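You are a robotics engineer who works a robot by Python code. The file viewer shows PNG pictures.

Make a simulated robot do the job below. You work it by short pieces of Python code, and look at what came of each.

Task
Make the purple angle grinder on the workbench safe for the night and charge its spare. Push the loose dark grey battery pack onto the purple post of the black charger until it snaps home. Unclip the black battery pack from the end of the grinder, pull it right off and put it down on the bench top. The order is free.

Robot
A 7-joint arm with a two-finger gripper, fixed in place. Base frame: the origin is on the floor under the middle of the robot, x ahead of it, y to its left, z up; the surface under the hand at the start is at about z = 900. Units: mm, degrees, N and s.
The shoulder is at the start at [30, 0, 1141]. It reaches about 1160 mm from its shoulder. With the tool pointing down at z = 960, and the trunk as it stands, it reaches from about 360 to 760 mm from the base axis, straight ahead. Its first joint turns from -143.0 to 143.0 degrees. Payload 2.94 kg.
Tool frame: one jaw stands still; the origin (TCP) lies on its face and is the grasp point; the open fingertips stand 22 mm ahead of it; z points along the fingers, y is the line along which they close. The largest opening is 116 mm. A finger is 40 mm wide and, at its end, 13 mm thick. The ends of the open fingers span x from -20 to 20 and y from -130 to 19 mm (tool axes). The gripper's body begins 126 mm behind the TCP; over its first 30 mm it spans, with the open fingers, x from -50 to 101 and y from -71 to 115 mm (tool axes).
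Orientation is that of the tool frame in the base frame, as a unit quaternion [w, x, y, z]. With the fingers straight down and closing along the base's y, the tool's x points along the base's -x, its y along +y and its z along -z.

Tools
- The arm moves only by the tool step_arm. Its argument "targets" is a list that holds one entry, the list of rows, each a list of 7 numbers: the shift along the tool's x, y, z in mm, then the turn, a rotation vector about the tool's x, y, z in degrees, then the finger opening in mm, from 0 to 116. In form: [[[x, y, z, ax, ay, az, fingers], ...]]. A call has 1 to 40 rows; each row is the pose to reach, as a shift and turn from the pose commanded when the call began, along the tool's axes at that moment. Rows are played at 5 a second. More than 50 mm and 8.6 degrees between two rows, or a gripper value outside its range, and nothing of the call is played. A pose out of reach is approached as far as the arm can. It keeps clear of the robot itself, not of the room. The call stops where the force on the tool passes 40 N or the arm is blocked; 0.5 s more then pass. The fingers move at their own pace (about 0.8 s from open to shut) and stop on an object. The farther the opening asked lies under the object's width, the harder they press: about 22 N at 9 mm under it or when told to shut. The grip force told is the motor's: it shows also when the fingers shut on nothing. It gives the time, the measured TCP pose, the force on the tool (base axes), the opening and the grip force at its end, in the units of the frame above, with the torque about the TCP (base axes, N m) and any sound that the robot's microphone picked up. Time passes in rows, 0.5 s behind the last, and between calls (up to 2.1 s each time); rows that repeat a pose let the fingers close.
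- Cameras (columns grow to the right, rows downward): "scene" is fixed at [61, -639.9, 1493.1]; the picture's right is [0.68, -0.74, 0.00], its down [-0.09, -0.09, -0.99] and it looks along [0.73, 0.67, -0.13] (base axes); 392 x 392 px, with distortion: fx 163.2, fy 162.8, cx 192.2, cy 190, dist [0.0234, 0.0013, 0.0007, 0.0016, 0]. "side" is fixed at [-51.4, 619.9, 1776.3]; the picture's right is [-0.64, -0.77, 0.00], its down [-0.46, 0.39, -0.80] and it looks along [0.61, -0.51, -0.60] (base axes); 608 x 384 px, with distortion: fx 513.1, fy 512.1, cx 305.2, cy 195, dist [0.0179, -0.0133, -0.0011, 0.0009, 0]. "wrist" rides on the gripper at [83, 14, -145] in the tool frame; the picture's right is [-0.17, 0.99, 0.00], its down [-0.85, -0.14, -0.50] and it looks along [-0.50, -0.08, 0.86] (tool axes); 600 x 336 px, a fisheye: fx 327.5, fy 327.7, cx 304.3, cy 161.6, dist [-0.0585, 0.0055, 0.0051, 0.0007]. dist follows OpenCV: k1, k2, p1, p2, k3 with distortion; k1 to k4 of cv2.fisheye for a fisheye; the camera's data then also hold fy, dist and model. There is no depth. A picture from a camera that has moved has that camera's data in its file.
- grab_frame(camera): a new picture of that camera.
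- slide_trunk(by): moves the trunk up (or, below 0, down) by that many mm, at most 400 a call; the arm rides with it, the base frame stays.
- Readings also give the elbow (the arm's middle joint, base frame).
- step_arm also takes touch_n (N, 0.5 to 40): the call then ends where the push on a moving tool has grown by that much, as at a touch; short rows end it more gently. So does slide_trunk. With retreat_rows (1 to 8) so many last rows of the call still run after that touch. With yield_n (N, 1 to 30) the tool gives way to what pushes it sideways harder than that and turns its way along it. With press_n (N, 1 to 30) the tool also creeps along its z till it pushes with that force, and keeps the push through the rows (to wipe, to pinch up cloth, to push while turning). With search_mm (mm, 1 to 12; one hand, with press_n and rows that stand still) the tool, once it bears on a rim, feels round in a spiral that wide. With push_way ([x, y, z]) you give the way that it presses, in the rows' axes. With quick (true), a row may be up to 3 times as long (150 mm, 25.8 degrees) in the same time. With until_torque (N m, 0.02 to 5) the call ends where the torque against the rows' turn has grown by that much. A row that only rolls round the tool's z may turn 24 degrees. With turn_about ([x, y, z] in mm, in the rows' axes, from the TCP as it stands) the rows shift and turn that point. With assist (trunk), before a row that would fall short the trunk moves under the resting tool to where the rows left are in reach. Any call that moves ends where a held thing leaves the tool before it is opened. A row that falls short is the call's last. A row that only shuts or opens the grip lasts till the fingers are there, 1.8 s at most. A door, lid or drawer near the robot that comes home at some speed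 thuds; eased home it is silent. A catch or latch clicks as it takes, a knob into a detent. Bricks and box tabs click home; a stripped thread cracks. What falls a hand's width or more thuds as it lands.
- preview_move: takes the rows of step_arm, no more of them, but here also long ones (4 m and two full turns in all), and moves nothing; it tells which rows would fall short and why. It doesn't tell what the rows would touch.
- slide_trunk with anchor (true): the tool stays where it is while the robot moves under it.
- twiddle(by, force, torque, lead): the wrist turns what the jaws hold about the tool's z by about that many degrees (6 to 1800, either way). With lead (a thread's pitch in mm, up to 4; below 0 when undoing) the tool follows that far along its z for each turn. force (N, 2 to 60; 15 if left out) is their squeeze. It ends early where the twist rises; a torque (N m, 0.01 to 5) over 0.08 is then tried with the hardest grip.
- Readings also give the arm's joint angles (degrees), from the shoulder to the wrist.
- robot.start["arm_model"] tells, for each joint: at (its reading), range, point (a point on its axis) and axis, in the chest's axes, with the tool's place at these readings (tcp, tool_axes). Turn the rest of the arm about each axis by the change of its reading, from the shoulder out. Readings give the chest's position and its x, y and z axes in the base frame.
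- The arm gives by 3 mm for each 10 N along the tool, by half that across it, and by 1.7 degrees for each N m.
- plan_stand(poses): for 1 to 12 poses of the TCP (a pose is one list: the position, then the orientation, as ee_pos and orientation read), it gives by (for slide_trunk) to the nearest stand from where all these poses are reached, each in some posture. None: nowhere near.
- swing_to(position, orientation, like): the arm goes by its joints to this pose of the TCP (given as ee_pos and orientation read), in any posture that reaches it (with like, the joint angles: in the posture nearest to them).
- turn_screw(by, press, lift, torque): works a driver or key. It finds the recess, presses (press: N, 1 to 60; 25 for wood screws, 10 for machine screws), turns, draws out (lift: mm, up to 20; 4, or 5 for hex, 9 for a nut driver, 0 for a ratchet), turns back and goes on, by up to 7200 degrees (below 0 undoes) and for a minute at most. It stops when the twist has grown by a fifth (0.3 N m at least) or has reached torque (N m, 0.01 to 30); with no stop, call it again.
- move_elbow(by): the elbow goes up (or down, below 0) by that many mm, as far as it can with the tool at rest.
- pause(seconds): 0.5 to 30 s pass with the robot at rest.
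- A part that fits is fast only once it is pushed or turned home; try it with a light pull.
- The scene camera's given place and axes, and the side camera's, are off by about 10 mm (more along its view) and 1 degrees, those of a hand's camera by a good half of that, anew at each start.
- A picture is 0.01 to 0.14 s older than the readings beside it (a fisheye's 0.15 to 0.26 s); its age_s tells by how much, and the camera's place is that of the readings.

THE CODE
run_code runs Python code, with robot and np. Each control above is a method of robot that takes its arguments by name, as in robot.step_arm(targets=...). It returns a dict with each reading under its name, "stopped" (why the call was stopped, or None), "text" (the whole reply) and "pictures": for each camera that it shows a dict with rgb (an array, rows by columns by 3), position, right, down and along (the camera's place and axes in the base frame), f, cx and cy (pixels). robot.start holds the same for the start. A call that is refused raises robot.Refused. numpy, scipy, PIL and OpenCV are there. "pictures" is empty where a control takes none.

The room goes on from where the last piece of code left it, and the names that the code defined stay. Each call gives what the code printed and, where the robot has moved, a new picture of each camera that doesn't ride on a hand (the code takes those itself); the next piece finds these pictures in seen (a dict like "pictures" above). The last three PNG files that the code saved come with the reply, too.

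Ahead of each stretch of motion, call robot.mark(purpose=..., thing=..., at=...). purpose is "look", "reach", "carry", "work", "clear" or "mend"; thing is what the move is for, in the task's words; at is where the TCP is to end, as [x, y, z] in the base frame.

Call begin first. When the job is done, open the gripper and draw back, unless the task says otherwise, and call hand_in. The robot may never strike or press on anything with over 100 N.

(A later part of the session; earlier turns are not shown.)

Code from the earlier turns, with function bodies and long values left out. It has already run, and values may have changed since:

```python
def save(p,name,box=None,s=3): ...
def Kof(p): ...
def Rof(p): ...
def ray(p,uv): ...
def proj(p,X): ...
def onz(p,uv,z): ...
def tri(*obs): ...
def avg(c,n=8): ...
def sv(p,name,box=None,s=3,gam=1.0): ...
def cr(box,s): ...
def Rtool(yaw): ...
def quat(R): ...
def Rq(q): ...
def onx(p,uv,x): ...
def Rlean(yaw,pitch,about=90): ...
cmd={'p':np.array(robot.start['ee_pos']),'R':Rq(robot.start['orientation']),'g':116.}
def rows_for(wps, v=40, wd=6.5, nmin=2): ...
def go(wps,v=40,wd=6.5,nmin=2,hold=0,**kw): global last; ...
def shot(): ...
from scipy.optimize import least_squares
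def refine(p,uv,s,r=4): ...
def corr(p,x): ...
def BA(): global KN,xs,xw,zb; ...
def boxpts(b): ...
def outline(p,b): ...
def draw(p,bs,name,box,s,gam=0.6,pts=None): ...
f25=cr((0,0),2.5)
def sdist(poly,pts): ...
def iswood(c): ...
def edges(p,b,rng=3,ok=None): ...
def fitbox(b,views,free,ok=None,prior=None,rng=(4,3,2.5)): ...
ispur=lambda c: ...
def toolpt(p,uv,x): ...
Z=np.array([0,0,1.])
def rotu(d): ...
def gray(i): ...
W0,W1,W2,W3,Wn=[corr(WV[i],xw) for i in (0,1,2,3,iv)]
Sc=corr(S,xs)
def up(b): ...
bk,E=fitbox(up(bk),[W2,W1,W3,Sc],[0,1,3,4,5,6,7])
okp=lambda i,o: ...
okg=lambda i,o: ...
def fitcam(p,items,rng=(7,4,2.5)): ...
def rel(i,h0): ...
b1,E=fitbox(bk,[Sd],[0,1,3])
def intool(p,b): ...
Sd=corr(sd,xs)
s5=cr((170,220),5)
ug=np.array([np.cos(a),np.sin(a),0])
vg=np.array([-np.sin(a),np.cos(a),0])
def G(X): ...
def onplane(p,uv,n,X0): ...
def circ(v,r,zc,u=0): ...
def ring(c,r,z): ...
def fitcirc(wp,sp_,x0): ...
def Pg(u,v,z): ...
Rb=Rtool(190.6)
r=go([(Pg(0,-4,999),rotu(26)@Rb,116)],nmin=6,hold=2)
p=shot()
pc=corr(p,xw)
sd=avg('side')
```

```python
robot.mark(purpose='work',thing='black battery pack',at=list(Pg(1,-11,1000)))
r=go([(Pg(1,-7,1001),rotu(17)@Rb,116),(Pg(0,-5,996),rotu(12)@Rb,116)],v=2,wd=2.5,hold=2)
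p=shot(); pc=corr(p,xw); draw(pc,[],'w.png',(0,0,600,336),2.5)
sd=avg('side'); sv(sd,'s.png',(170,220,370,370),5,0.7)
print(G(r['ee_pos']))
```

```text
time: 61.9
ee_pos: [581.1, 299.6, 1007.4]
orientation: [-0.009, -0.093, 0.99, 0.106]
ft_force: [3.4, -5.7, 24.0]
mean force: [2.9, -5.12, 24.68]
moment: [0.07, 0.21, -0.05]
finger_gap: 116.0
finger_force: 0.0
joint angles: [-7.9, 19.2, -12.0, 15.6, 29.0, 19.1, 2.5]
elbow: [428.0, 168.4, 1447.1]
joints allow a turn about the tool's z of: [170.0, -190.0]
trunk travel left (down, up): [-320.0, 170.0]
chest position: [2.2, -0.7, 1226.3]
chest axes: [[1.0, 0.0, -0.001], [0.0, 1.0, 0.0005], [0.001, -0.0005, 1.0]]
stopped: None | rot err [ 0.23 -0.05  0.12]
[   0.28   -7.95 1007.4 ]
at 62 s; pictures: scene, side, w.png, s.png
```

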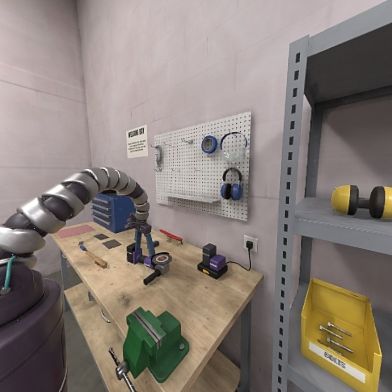

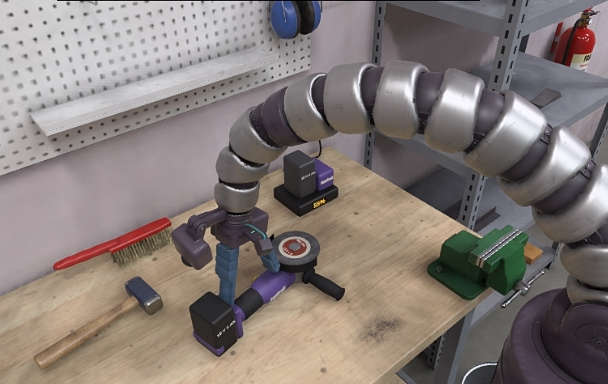

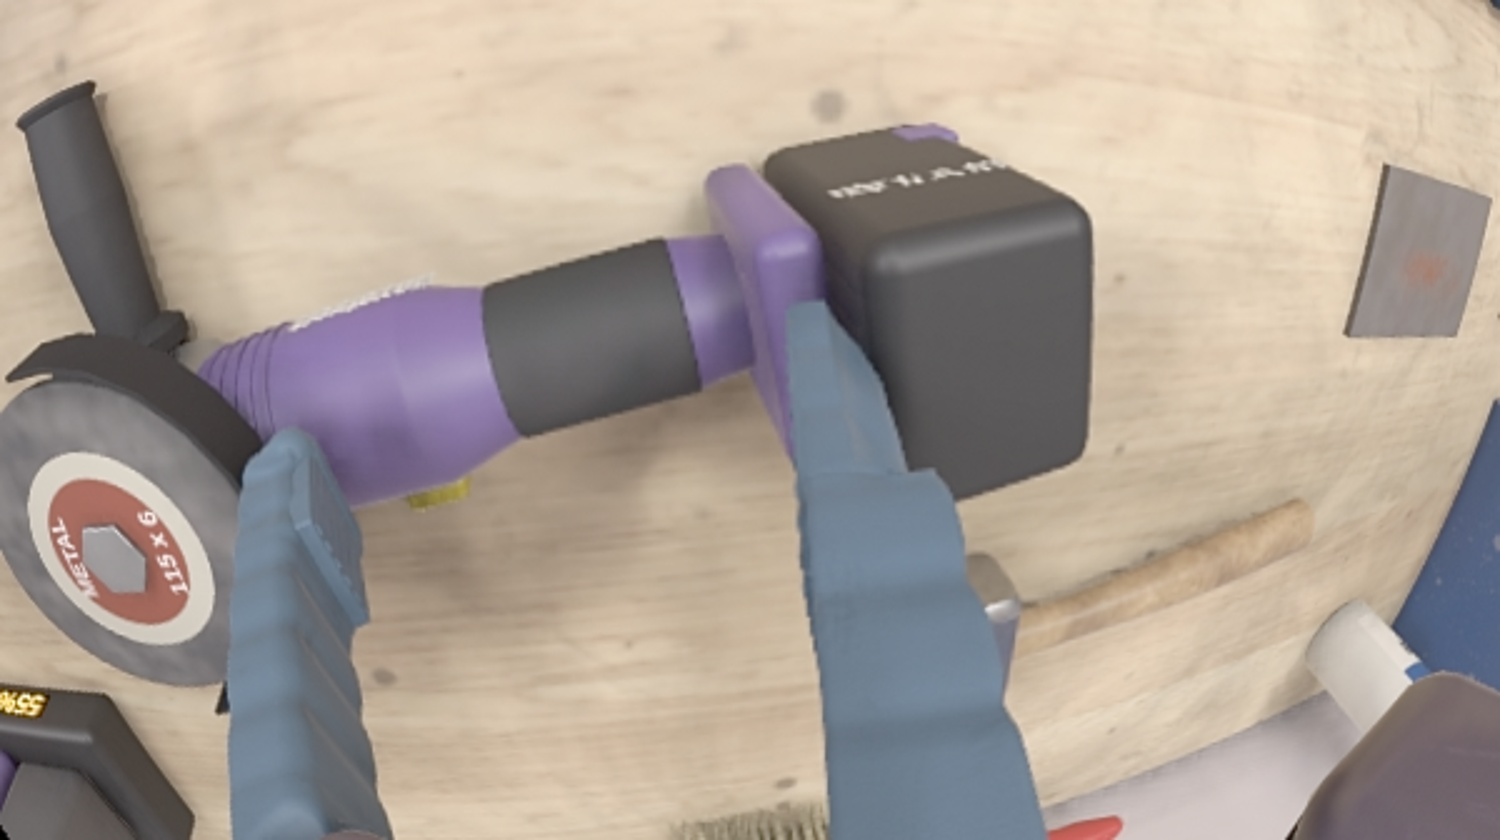

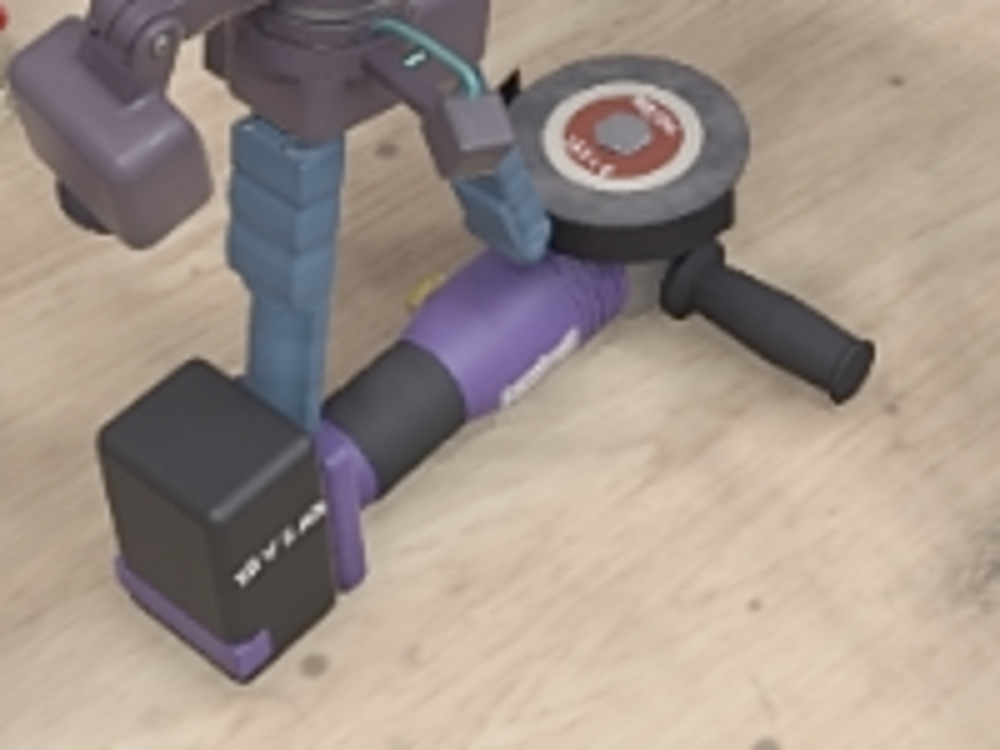

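```python
r=go([(Pg(1,-2,990.5),rotu(12)@Rb,116)],nmin=5,hold=3)
p=shot(); pc=corr(p,xw); draw(pc,[],'w.png',(0,0,600,336),2.5)
sd=avg('side'); sv(sd,'s.png',(170,220,370,370),5,0.7)
print(G(r['ee_pos']))
```

```text
time: 63.6
ee_pos: [584.7, 301.3, 1006.7]
orientation: [-0.01, -0.093, 0.99, 0.106]
ft_force: [2.1, -3.5, 4.6]
mean force: [0.71, -10.13, 38.75]
moment: [-0.06, 0.05, -0.07]
finger_gap: 116.0
finger_force: 0.0
joint angles: [-7.9, 19.3, -11.9, 15.4, 28.7, 19.2, 2.6]
elbow: [431.9, 166.0, 1447.1]
joints allow a turn about the tool's z of: [170.0, -190.0]
trunk travel left (down, up): [-320.0, 170.0]
chest position: [3.3, 0.5, 1225.2]
chest axes: [[1.0, 0.0005, -0.002], [-0.0005, 1.0, -0.0004], [0.002, 0.0004, 1.0]]
stops so far: 1, the hardest at 41 N
stopped in row 7: the force on the tool passed its limit at 41 N (the readings are from after the stop); the commanded pose is now the measured one
stopped: stopped in row 7: the force on the tool passed its limit at 41 N (the readings are from after the stop); the commanded pose is now the measured one | rot err [0.21 0.07 0.14]
[   4.13   -6.93 1006.7 ]
at 64 s; hardest force stop 41 N; pictures: scene, side, w.png, s.png
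```

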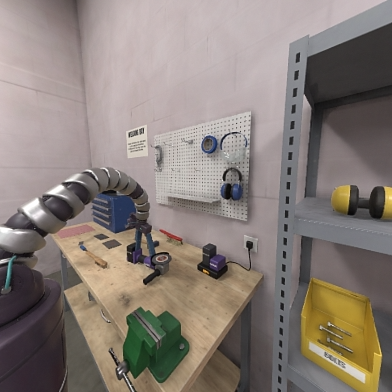

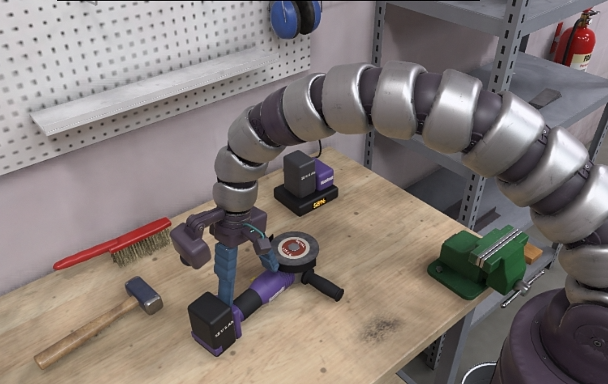

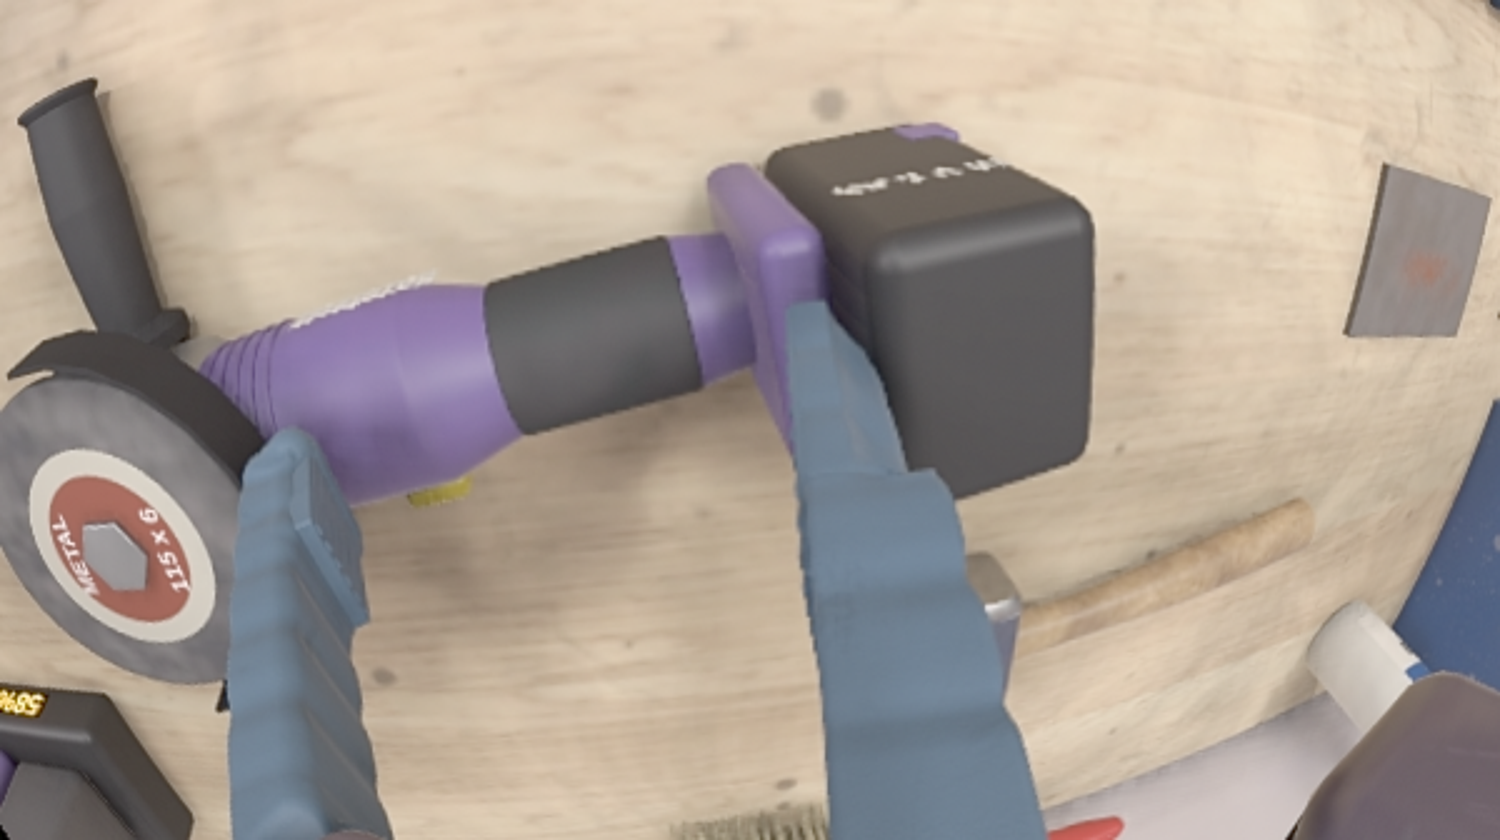

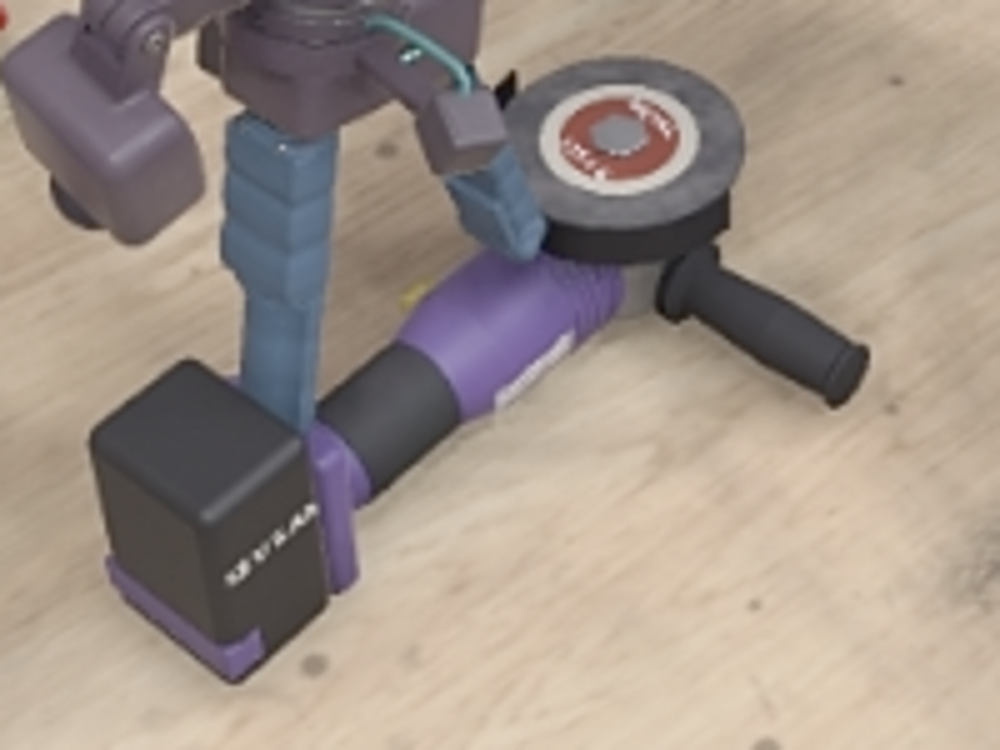

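```python
Sn=corr(sd,xs)
b2,_=fitbox(b1,[Sd],[0,1,3],rng=(3,2.5))
b3=b1.copy(); b3[:2]+=(14*vg+4*ug)[:2]; b3,_=fitbox(b3,[Sn],[0,1,3],rng=(4,3,2.5))
print(G([*b3[:2],0])-G([*b2[:2],0]))
dn=tri((pc,f25(113,555)),(Sn,s5(619,134))); print('nut',G(dn[0]),dn[1])
b4,E=fitbox(np.r_[b3[:2],895,10.5,b3[4:]],[pc],[0,1,2,3],rng=(6,3,2.5)); print('pack wrist',G(b4[:3]))
# silhouette of body on both sides -> radius & centre, for axis height zc
for zc in (927,931):
  print('zc',zc)
  for A,B in [((668,237),(703,385)),((487,285),(528,434)),((430,285),(470,470)),((335,310),(385,497))]:
    def f(x):
        out=[]
        for uv in (A,B):
            o,d=ray(pc,f25(*uv)); nn=np.cross(d,vg); nn/=np.linalg.norm(nn); out.append(abs((Pg(x[0],0,zc)-o)@nn)-x[1])
        return out
    x=least_squares(f,[3,25]).x; vv=[]
    for uv in (A,B):
        o,d=ray(pc,f25(*uv)); nn=np.cross(d,vg); vv.append(G(onplane(pc,f25(*uv),np.cross(nn,vg),Pg(x[0],0,zc)))[1])
    print(x,np.array(vv))
sv(pc,'w.png',(260,30,450,210),6,0.5)
sc=avg('scene',16); sv(sc,'c.png',(120,235,180,290),16,0.6); sv(avg('side',16),'s.png',(185,285,255,362),14,0.6)
```

```text
[577.14 332.92 898.09  10.27  74.78  58.8  109.04   8.23] n [24] med 0.07
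[577.01 348.   898.09  11.54  74.78  58.8  109.04   8.23] n [34] med 0.18
[ 2.62 14.85  0.  ]
nut [   6.12 -211.83  980.5 ] [1.1, 1.1]
[576.01 352.63 895.99  10.84  74.78  58.8  109.04   8.23] n [97] med 0.15
pack wrist [  4.94  45.12 895.99]
zc 927
[ 5.35 22.81] [-19.29 -19.78]
[ 5.69 23.41] [-75.75 -74.85]
[ 6.25 28.97] [-93.22 -95.65]
[ 6.04 30.53] [-126.44 -126.09]
zc 931
[ 3.6 22.4] [-19.44 -19.93]
[ 3.94 22.99] [-74.89 -74.01]
[ 4.48 28.45] [-92.06 -94.44]
[ 4.28 29.99] [-124.69 -124.34]
at 64 s; pictures: w.png, c.png, s.png
```

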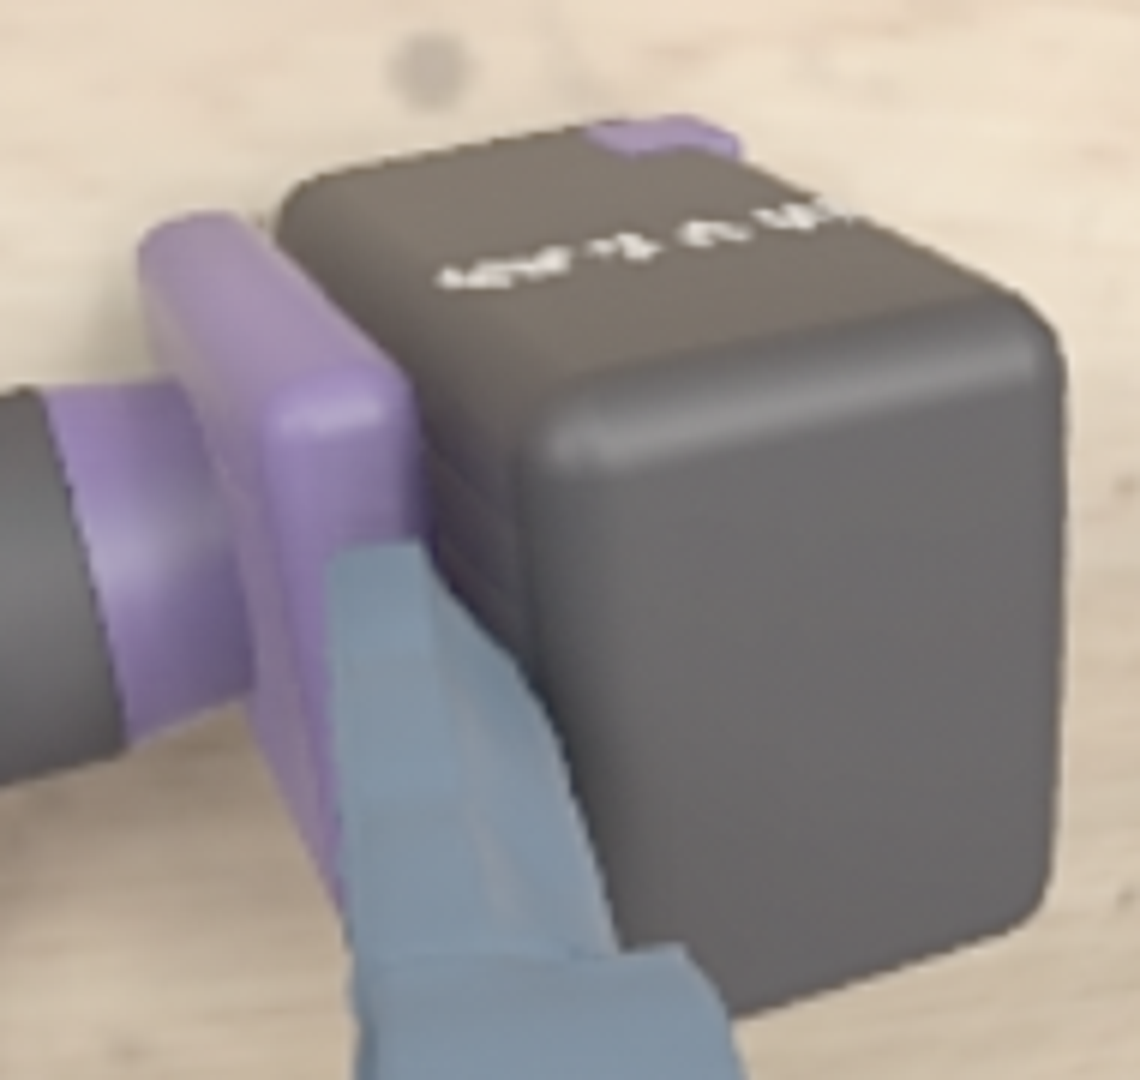

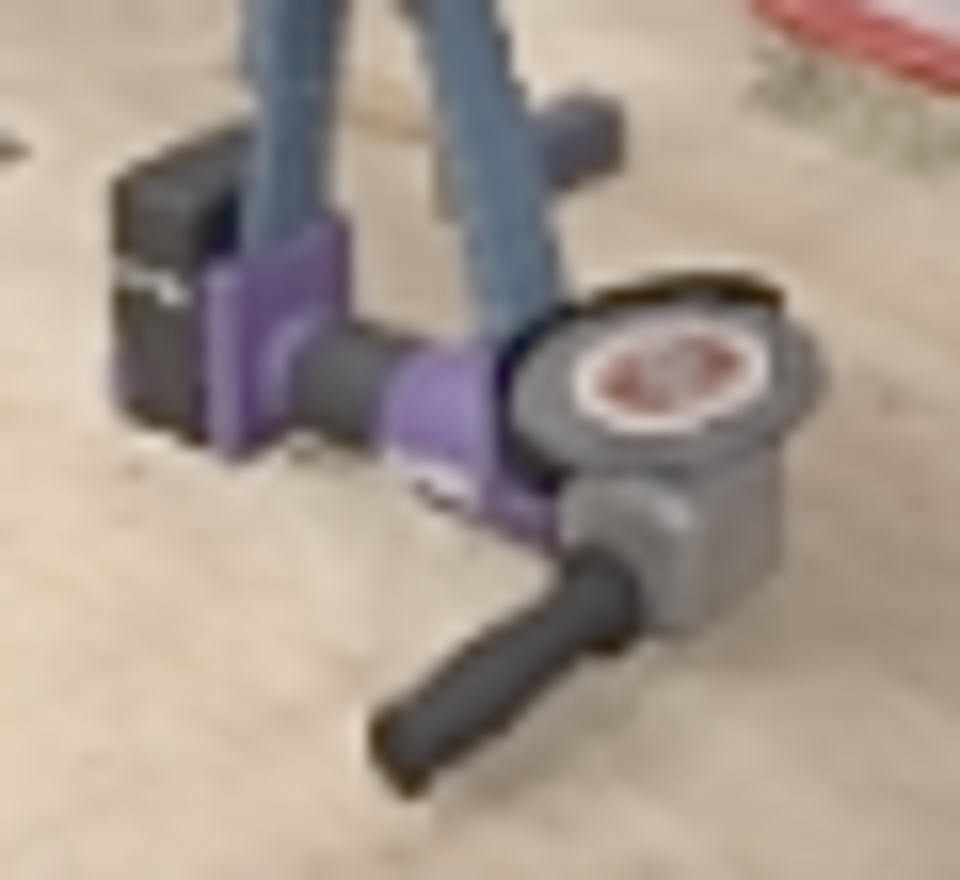

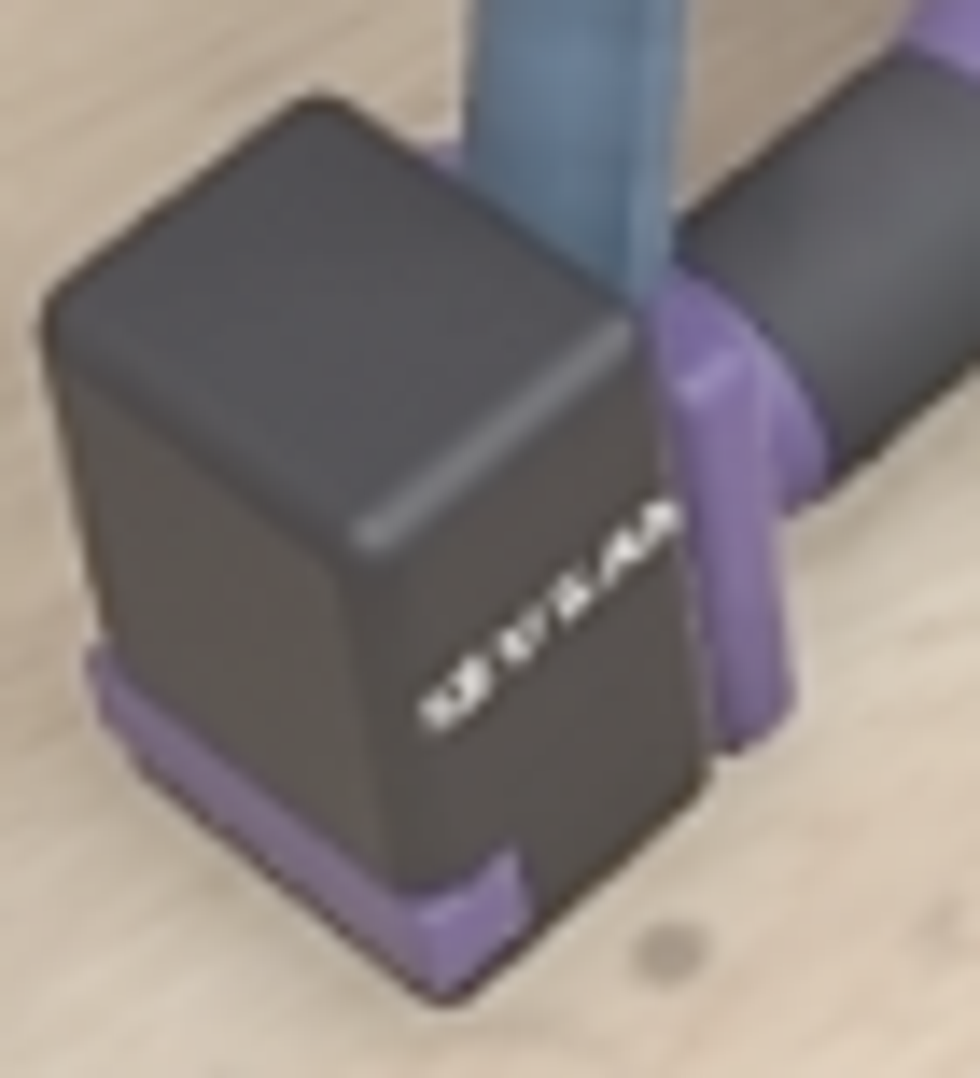

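```python
s14=cr((185,285),14); w6=cr((260,30),6)
c=Pg(5,9,0); pl=np.array([c[0],c[1],898,10.5,68,15,85,5])
def pe_(p,b,rg):
    E=edges(p,b,rg,okp); return E
pl,E=fitbox(pl,[pc,Sn],[0,1,2,4,5,6],ok=okp,rng=(3,2.5,2))
draw(pc,[pl,b4],'w.png',(260,30,450,210),6,pts=E[0]); draw(Sn,[pl,b3],'s.png',(185,285,255,362),14,pts=E[1])
c0=np.array([bk[0],bk[1],0])-37*vg
pl0,E=fitbox([c0[0],c0[1],898,10.4,68,15,85,5],[W1,W2,W3,Sc],[0,1,2,4,5,6],ok=okp,rng=(3,2.5,2))
draw(W1,[pl0,bk],'c.png',(490,85,590,180),10,pts=E[0])
```

```text
[585.57 316.56 907.55  10.5   87.07  15.53  84.94   5.  ] n [20, 6] med 0.15
[578.41 292.04 900.51  10.4   66.56  16.51  83.59   5.  ] n [35, 51, 33, 18] med 0.31
at 64 s; pictures: w.png, s.png, c.png
```

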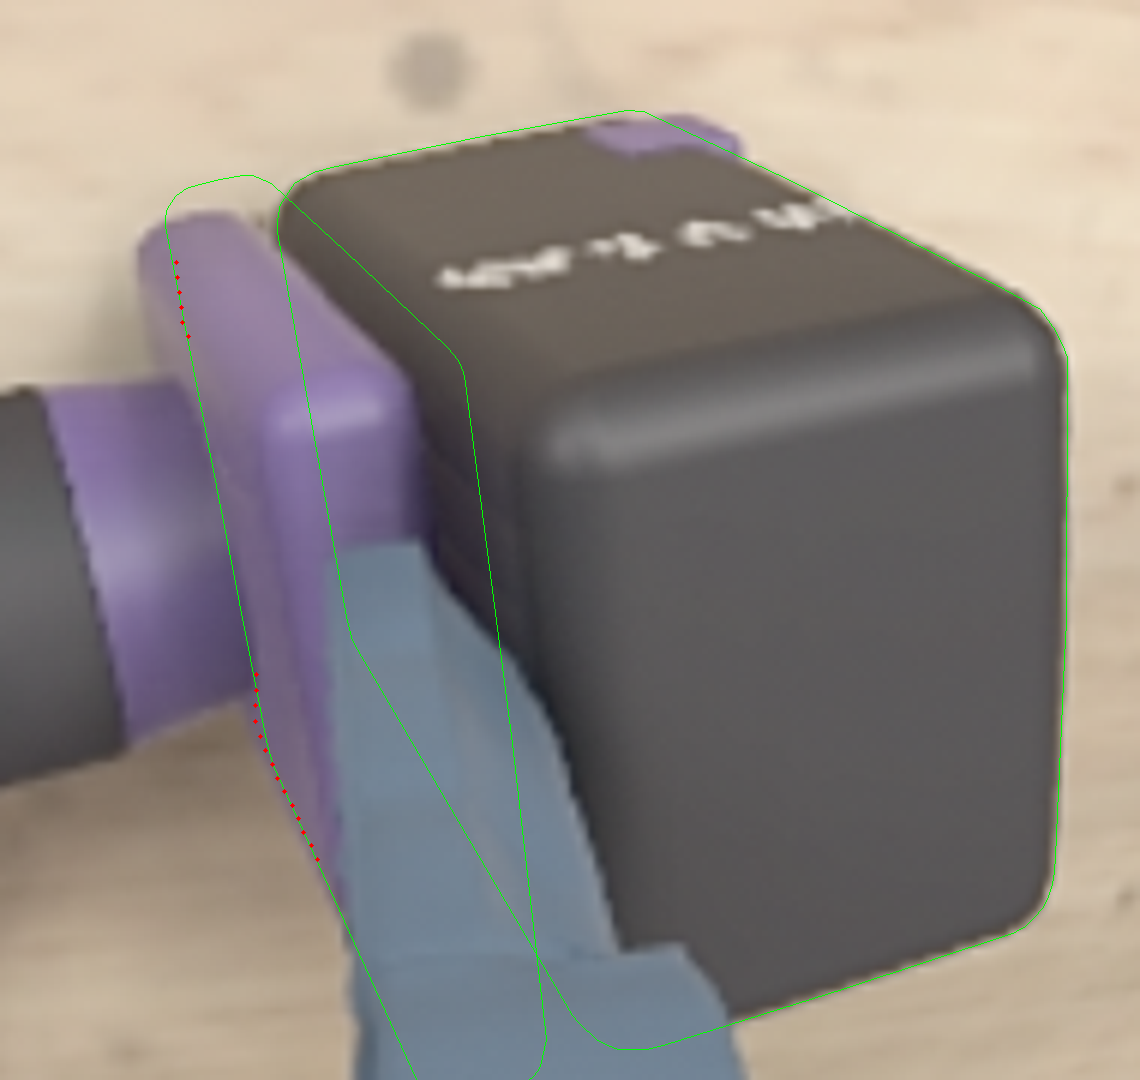

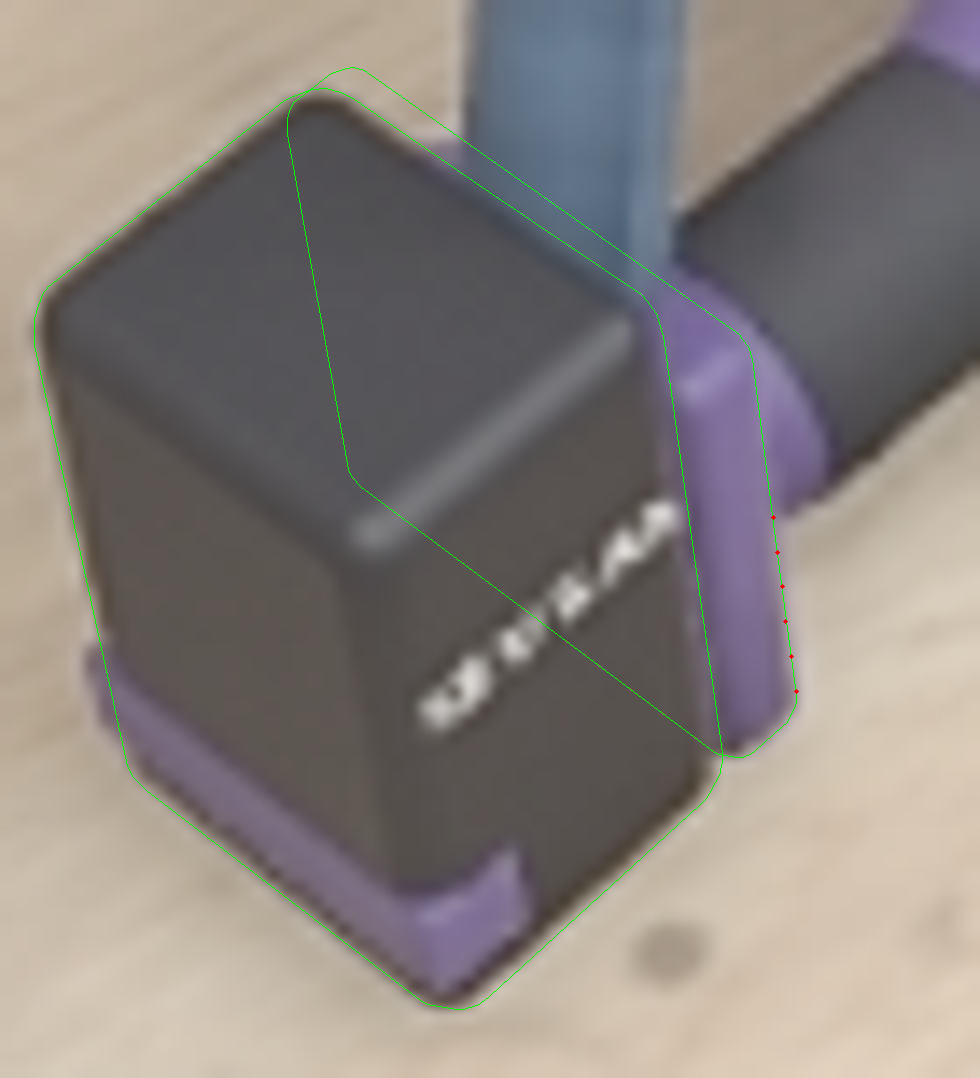

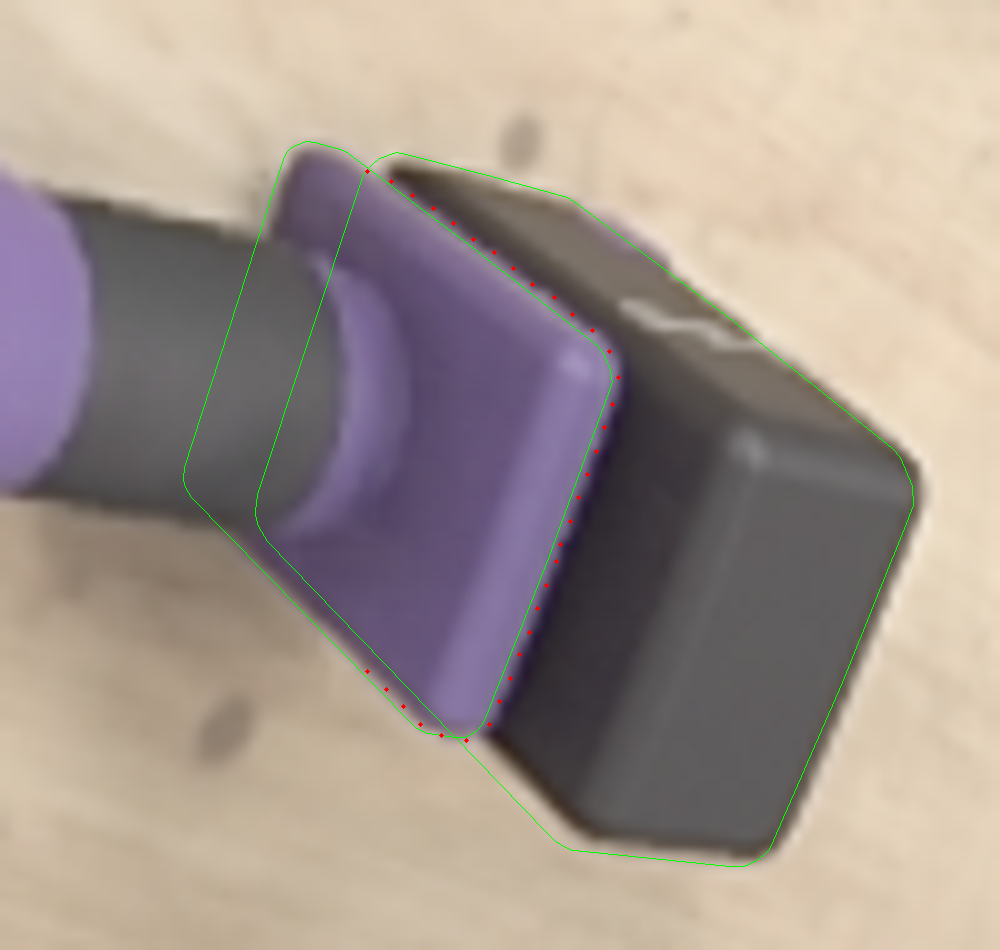

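```python
wps=[(Pg(4,-8,1036),rotu(10)@Rb,108),(Pg(5,35,1046),rotu(4)@Rb,88),(Pg(5,79,1038),Rb,74),(Pg(5,78,1018),Rb,68),(Pg(5,75,1003),Rb,62)]
robot.mark(purpose='reach',thing='black battery pack',at=list(wps[-1][0]))
r=go(wps,v=16,wd=4)
r=go([(Pg(5,74,1002),Rb,40)],nmin=2,hold=3)
p=shot(); pc=corr(p,xw); draw(pc,[],'w.png',(0,0,600,336),2.5)
sd=avg('side'); sv(sd,'s.png',(170,220,370,370),5,0.7)
print(G(r['ee_pos']))
```

```text
time: 66.5
ee_pos: [568.3, 383.5, 1009.8]
orientation: [0.003, -0.091, 0.995, -0.03]
ft_force: [-0.3, 0.9, 2.0]
moment: [-1.16, -0.25, -0.02]
finger_gap: 63.0
finger_force: 0.3
joint angles: [-11.2, 23.8, -18.1, 6.7, 8.1, 26.9, 33.8]
elbow: [410.6, 257.2, 1402.3]
joints allow a turn about the tool's z of: [150.0, -210.0]
trunk travel left (down, up): [-320.0, 170.0]
chest position: [1.0, 0.7, 1225.0]
chest axes: [[1.0, 0.0001, -0.0006], [-0.0001, 1.0, -0.001], [0.0006, 0.001, 1.0]]
stops so far: 1, the hardest at 41 N
stopped: None | rot err [-3.39 -0.66 -0.15]
time: 68.1
ee_pos: [570.7, 379.9, 1001.5]
orientation: [0.001, -0.091, 0.996, -0.008]
ft_force: [4.1, -4.1, 3.8]
mean force: [4.26, -4.5, 4.81]
moment: [-0.67, -0.17, 0.06]
finger_gap: 57.6
finger_force: 21.4
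joint angles: [-10.1, 23.2, -18.1, 7.9, 11.4, 25.3, 31.3]
elbow: [413.6, 248.8, 1406.7]
joints allow a turn about the tool's z of: [150.0, -210.0]
trunk travel left (down, up): [-320.0, 170.0]
chest position: [2.8, 0.5, 1225.6]
chest axes: [[1.0, 0.0, -0.0022], [0.0, 1.0, -0.0008], [0.0022, 0.0008, 1.0]]
stops so far: 1, the hardest at 41 N
stopped: None | rot err [-0.9  -0.2  -0.16]
[   4.69   72.9  1001.5 ]
at 68 s; pictures: scene, side, w.png, s.png
```

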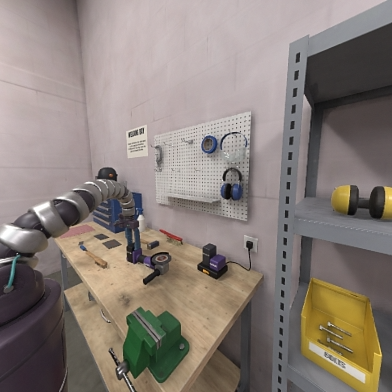

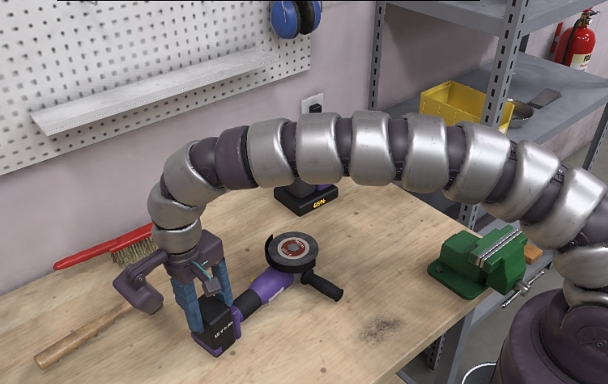

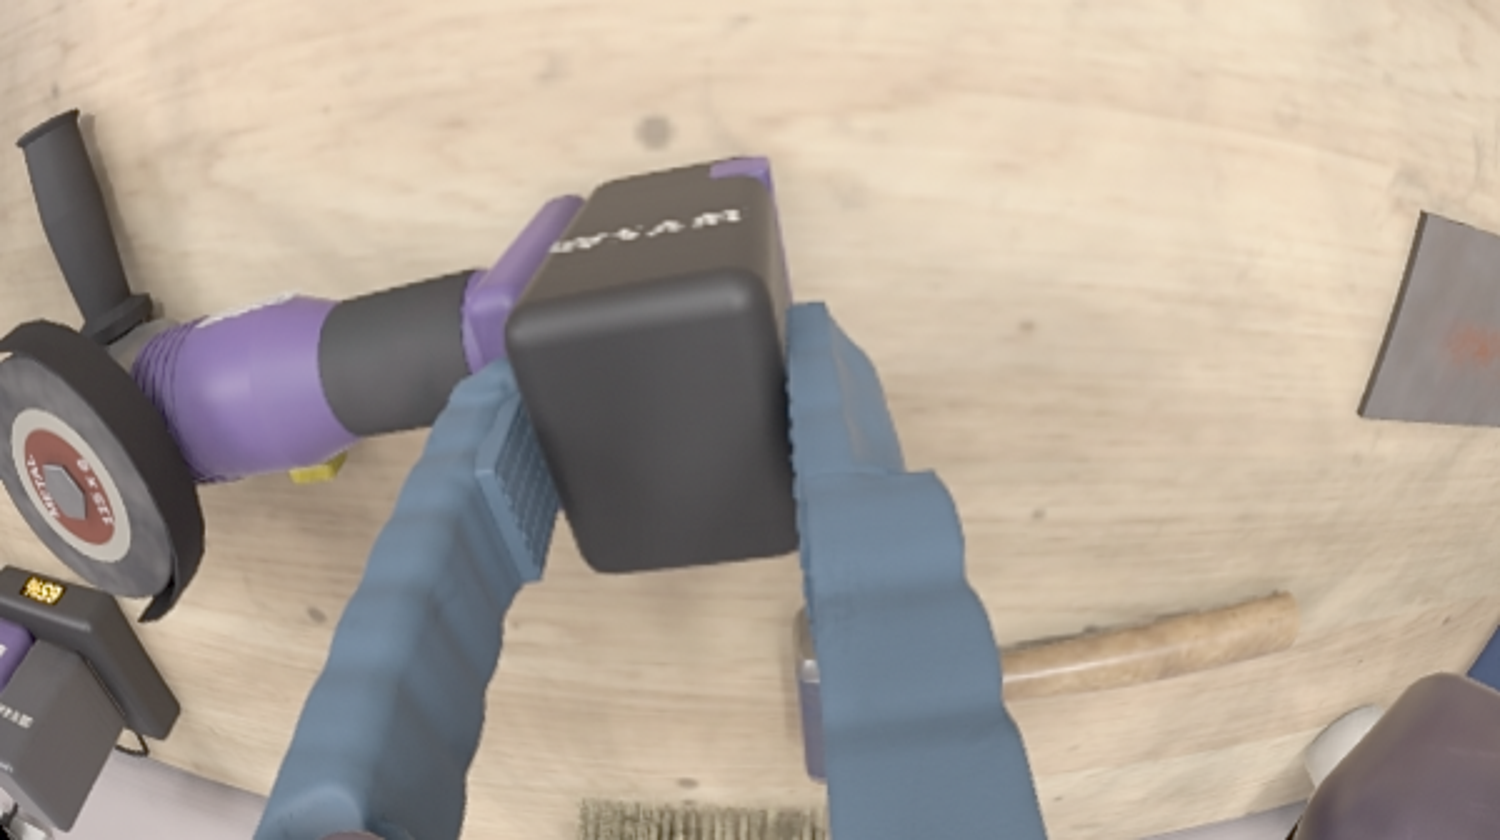

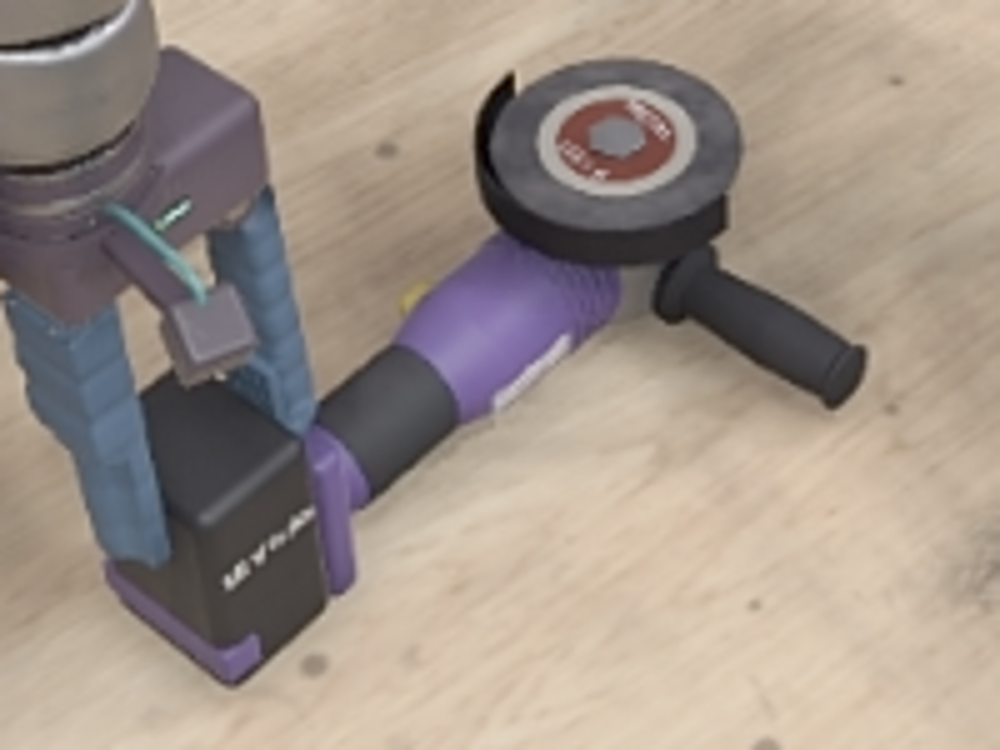

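```python
piv=Pg(4.5,7,988); t0=Pg(4.5,73,1002)
def claw(th,dz=0,dv=0): return (piv+rotu(th)@(t0-piv)+dz*Z+dv*vg,rotu(th)@Rb,40)
robot.mark(purpose='work',thing='black battery pack',at=list(claw(8,2)[0]))
r=go([claw(8,2)],v=3,wd=1.5,hold=2)
p=shot(); pc=corr(p,xw); draw(pc,[],'w.png',(0,0,600,336),2.5)
sd=avg('side'); sv(sd,'s.png',(170,220,370,370),5,0.7)
print(G(r['ee_pos']),G(cmd['p']))
```

```text
time: 70.1
ee_pos: [569.4, 379.8, 1010.1]
orientation: [-0.006, -0.095, 0.994, 0.052]
ft_force: [1.0, 3.0, -0.5]
mean force: [0.86, 3.08, -2.13]
moment: [-1.18, -0.16, 0.14]
finger_gap: 59.3
finger_force: 22.0
joint angles: [-8.1, 21.4, -17.8, 10.4, 21.6, 22.7, 22.5]
elbow: [409.5, 226.5, 1426.9]
joints allow a turn about the tool's z of: [150.0, -210.0]
trunk travel left (down, up): [-320.0, 170.0]
chest position: [2.7, 1.7, 1225.9]
chest axes: [[1.0, 0.0001, -0.0022], [-0.0001, 1.0, -0.0019], [0.0022, 0.0019, 1.0]]
stops so far: 1, the hardest at 41 N
stopped: None | rot err [-1.99 -0.24  0.33]
[   3.39   73.04 1010.1 ] [   4.5    70.41 1013.05]
at 70 s; pictures: scene, side, w.png, s.png
```

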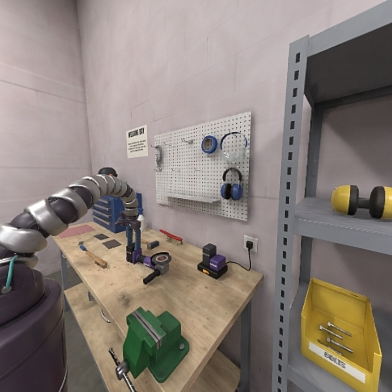

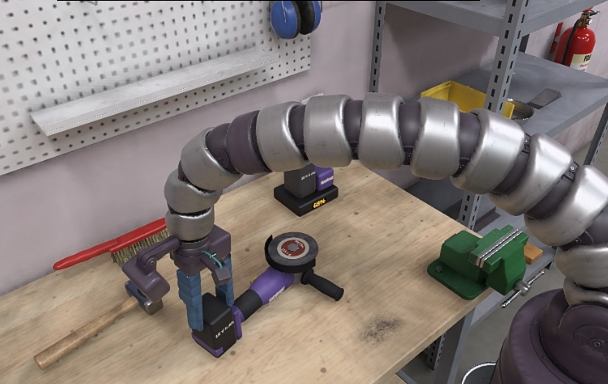

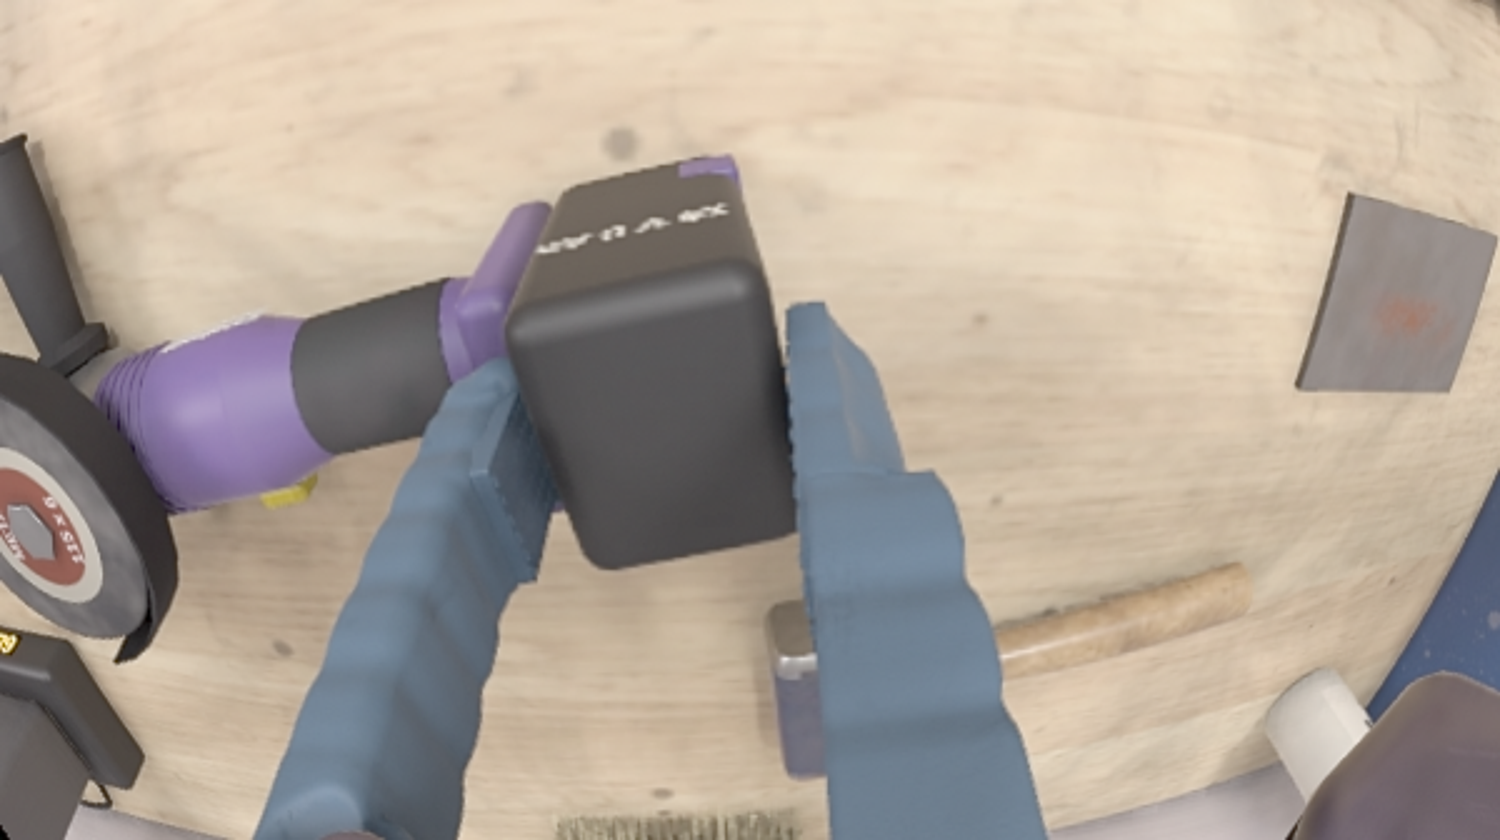

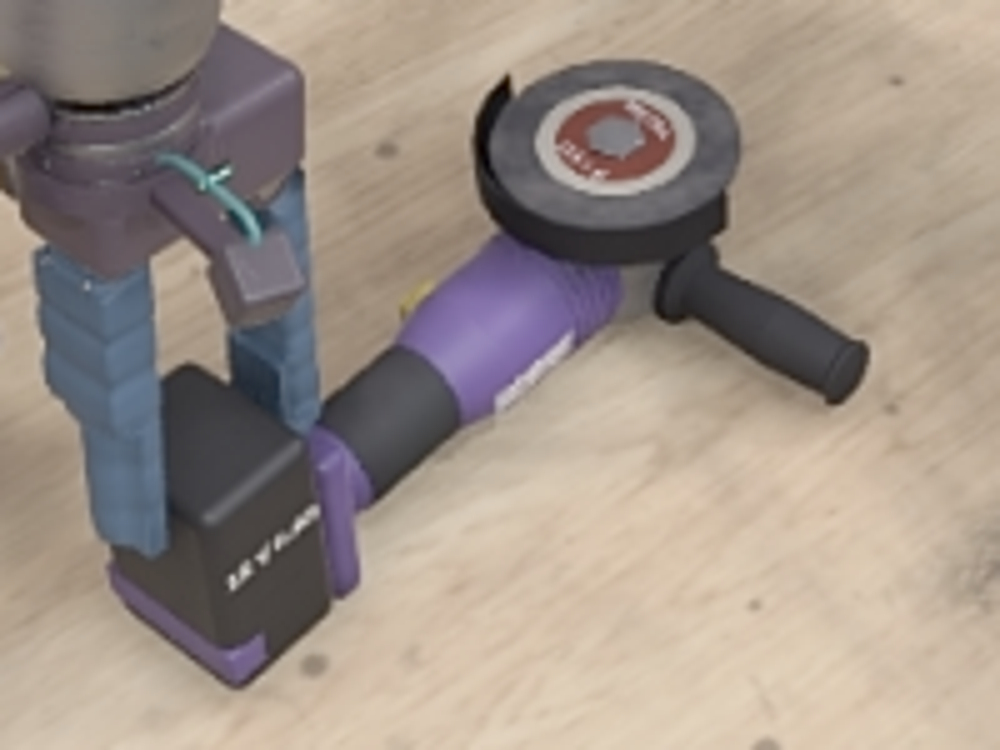

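```python
robot.mark(purpose='work',thing='black battery pack',at=list(claw(12,6,2)[0]))
r=go([claw(12,6,2)],v=2.5,wd=1.2,hold=2)
p=shot(); pc=corr(p,xw); draw(pc,[],'w.png',(0,0,600,336),2.5)
sd=avg('side'); sv(sd,'s.png',(170,220,370,370),5,0.7)
print(G(r['ee_pos']),G(cmd['p']))
```

```text
time: 71.5
ee_pos: [568.7, 379.9, 1015.8]
orientation: [-0.008, -0.093, 0.991, 0.098]
ft_force: [-0.2, -2.8, -9.8]
mean force: [0.24, -2.08, -10.06]
moment: [-0.04, -0.1, -0.06]
finger_gap: 60.1
finger_force: 22.2
joint angles: [-7.7, 20.4, -16.8, 12.2, 28.8, 21.1, 15.3]
elbow: [411.2, 212.9, 1435.4]
joints allow a turn about the tool's z of: [160.0, -210.0]
trunk travel left (down, up): [-320.0, 170.0]
chest position: [3.6, 2.4, 1226.0]
chest axes: [[1.0, -0.0002, -0.0027], [0.0002, 1.0, -0.0015], [0.0027, 0.0015, 1.0]]
stops so far: 1, the hardest at 41 N
stopped: None | rot err [-0.68 -0.25  0.11]
[   2.72   73.27 1015.8 ] [   4.5    70.65 1021.42]
at 72 s; pictures: scene, side, w.png, s.png
```

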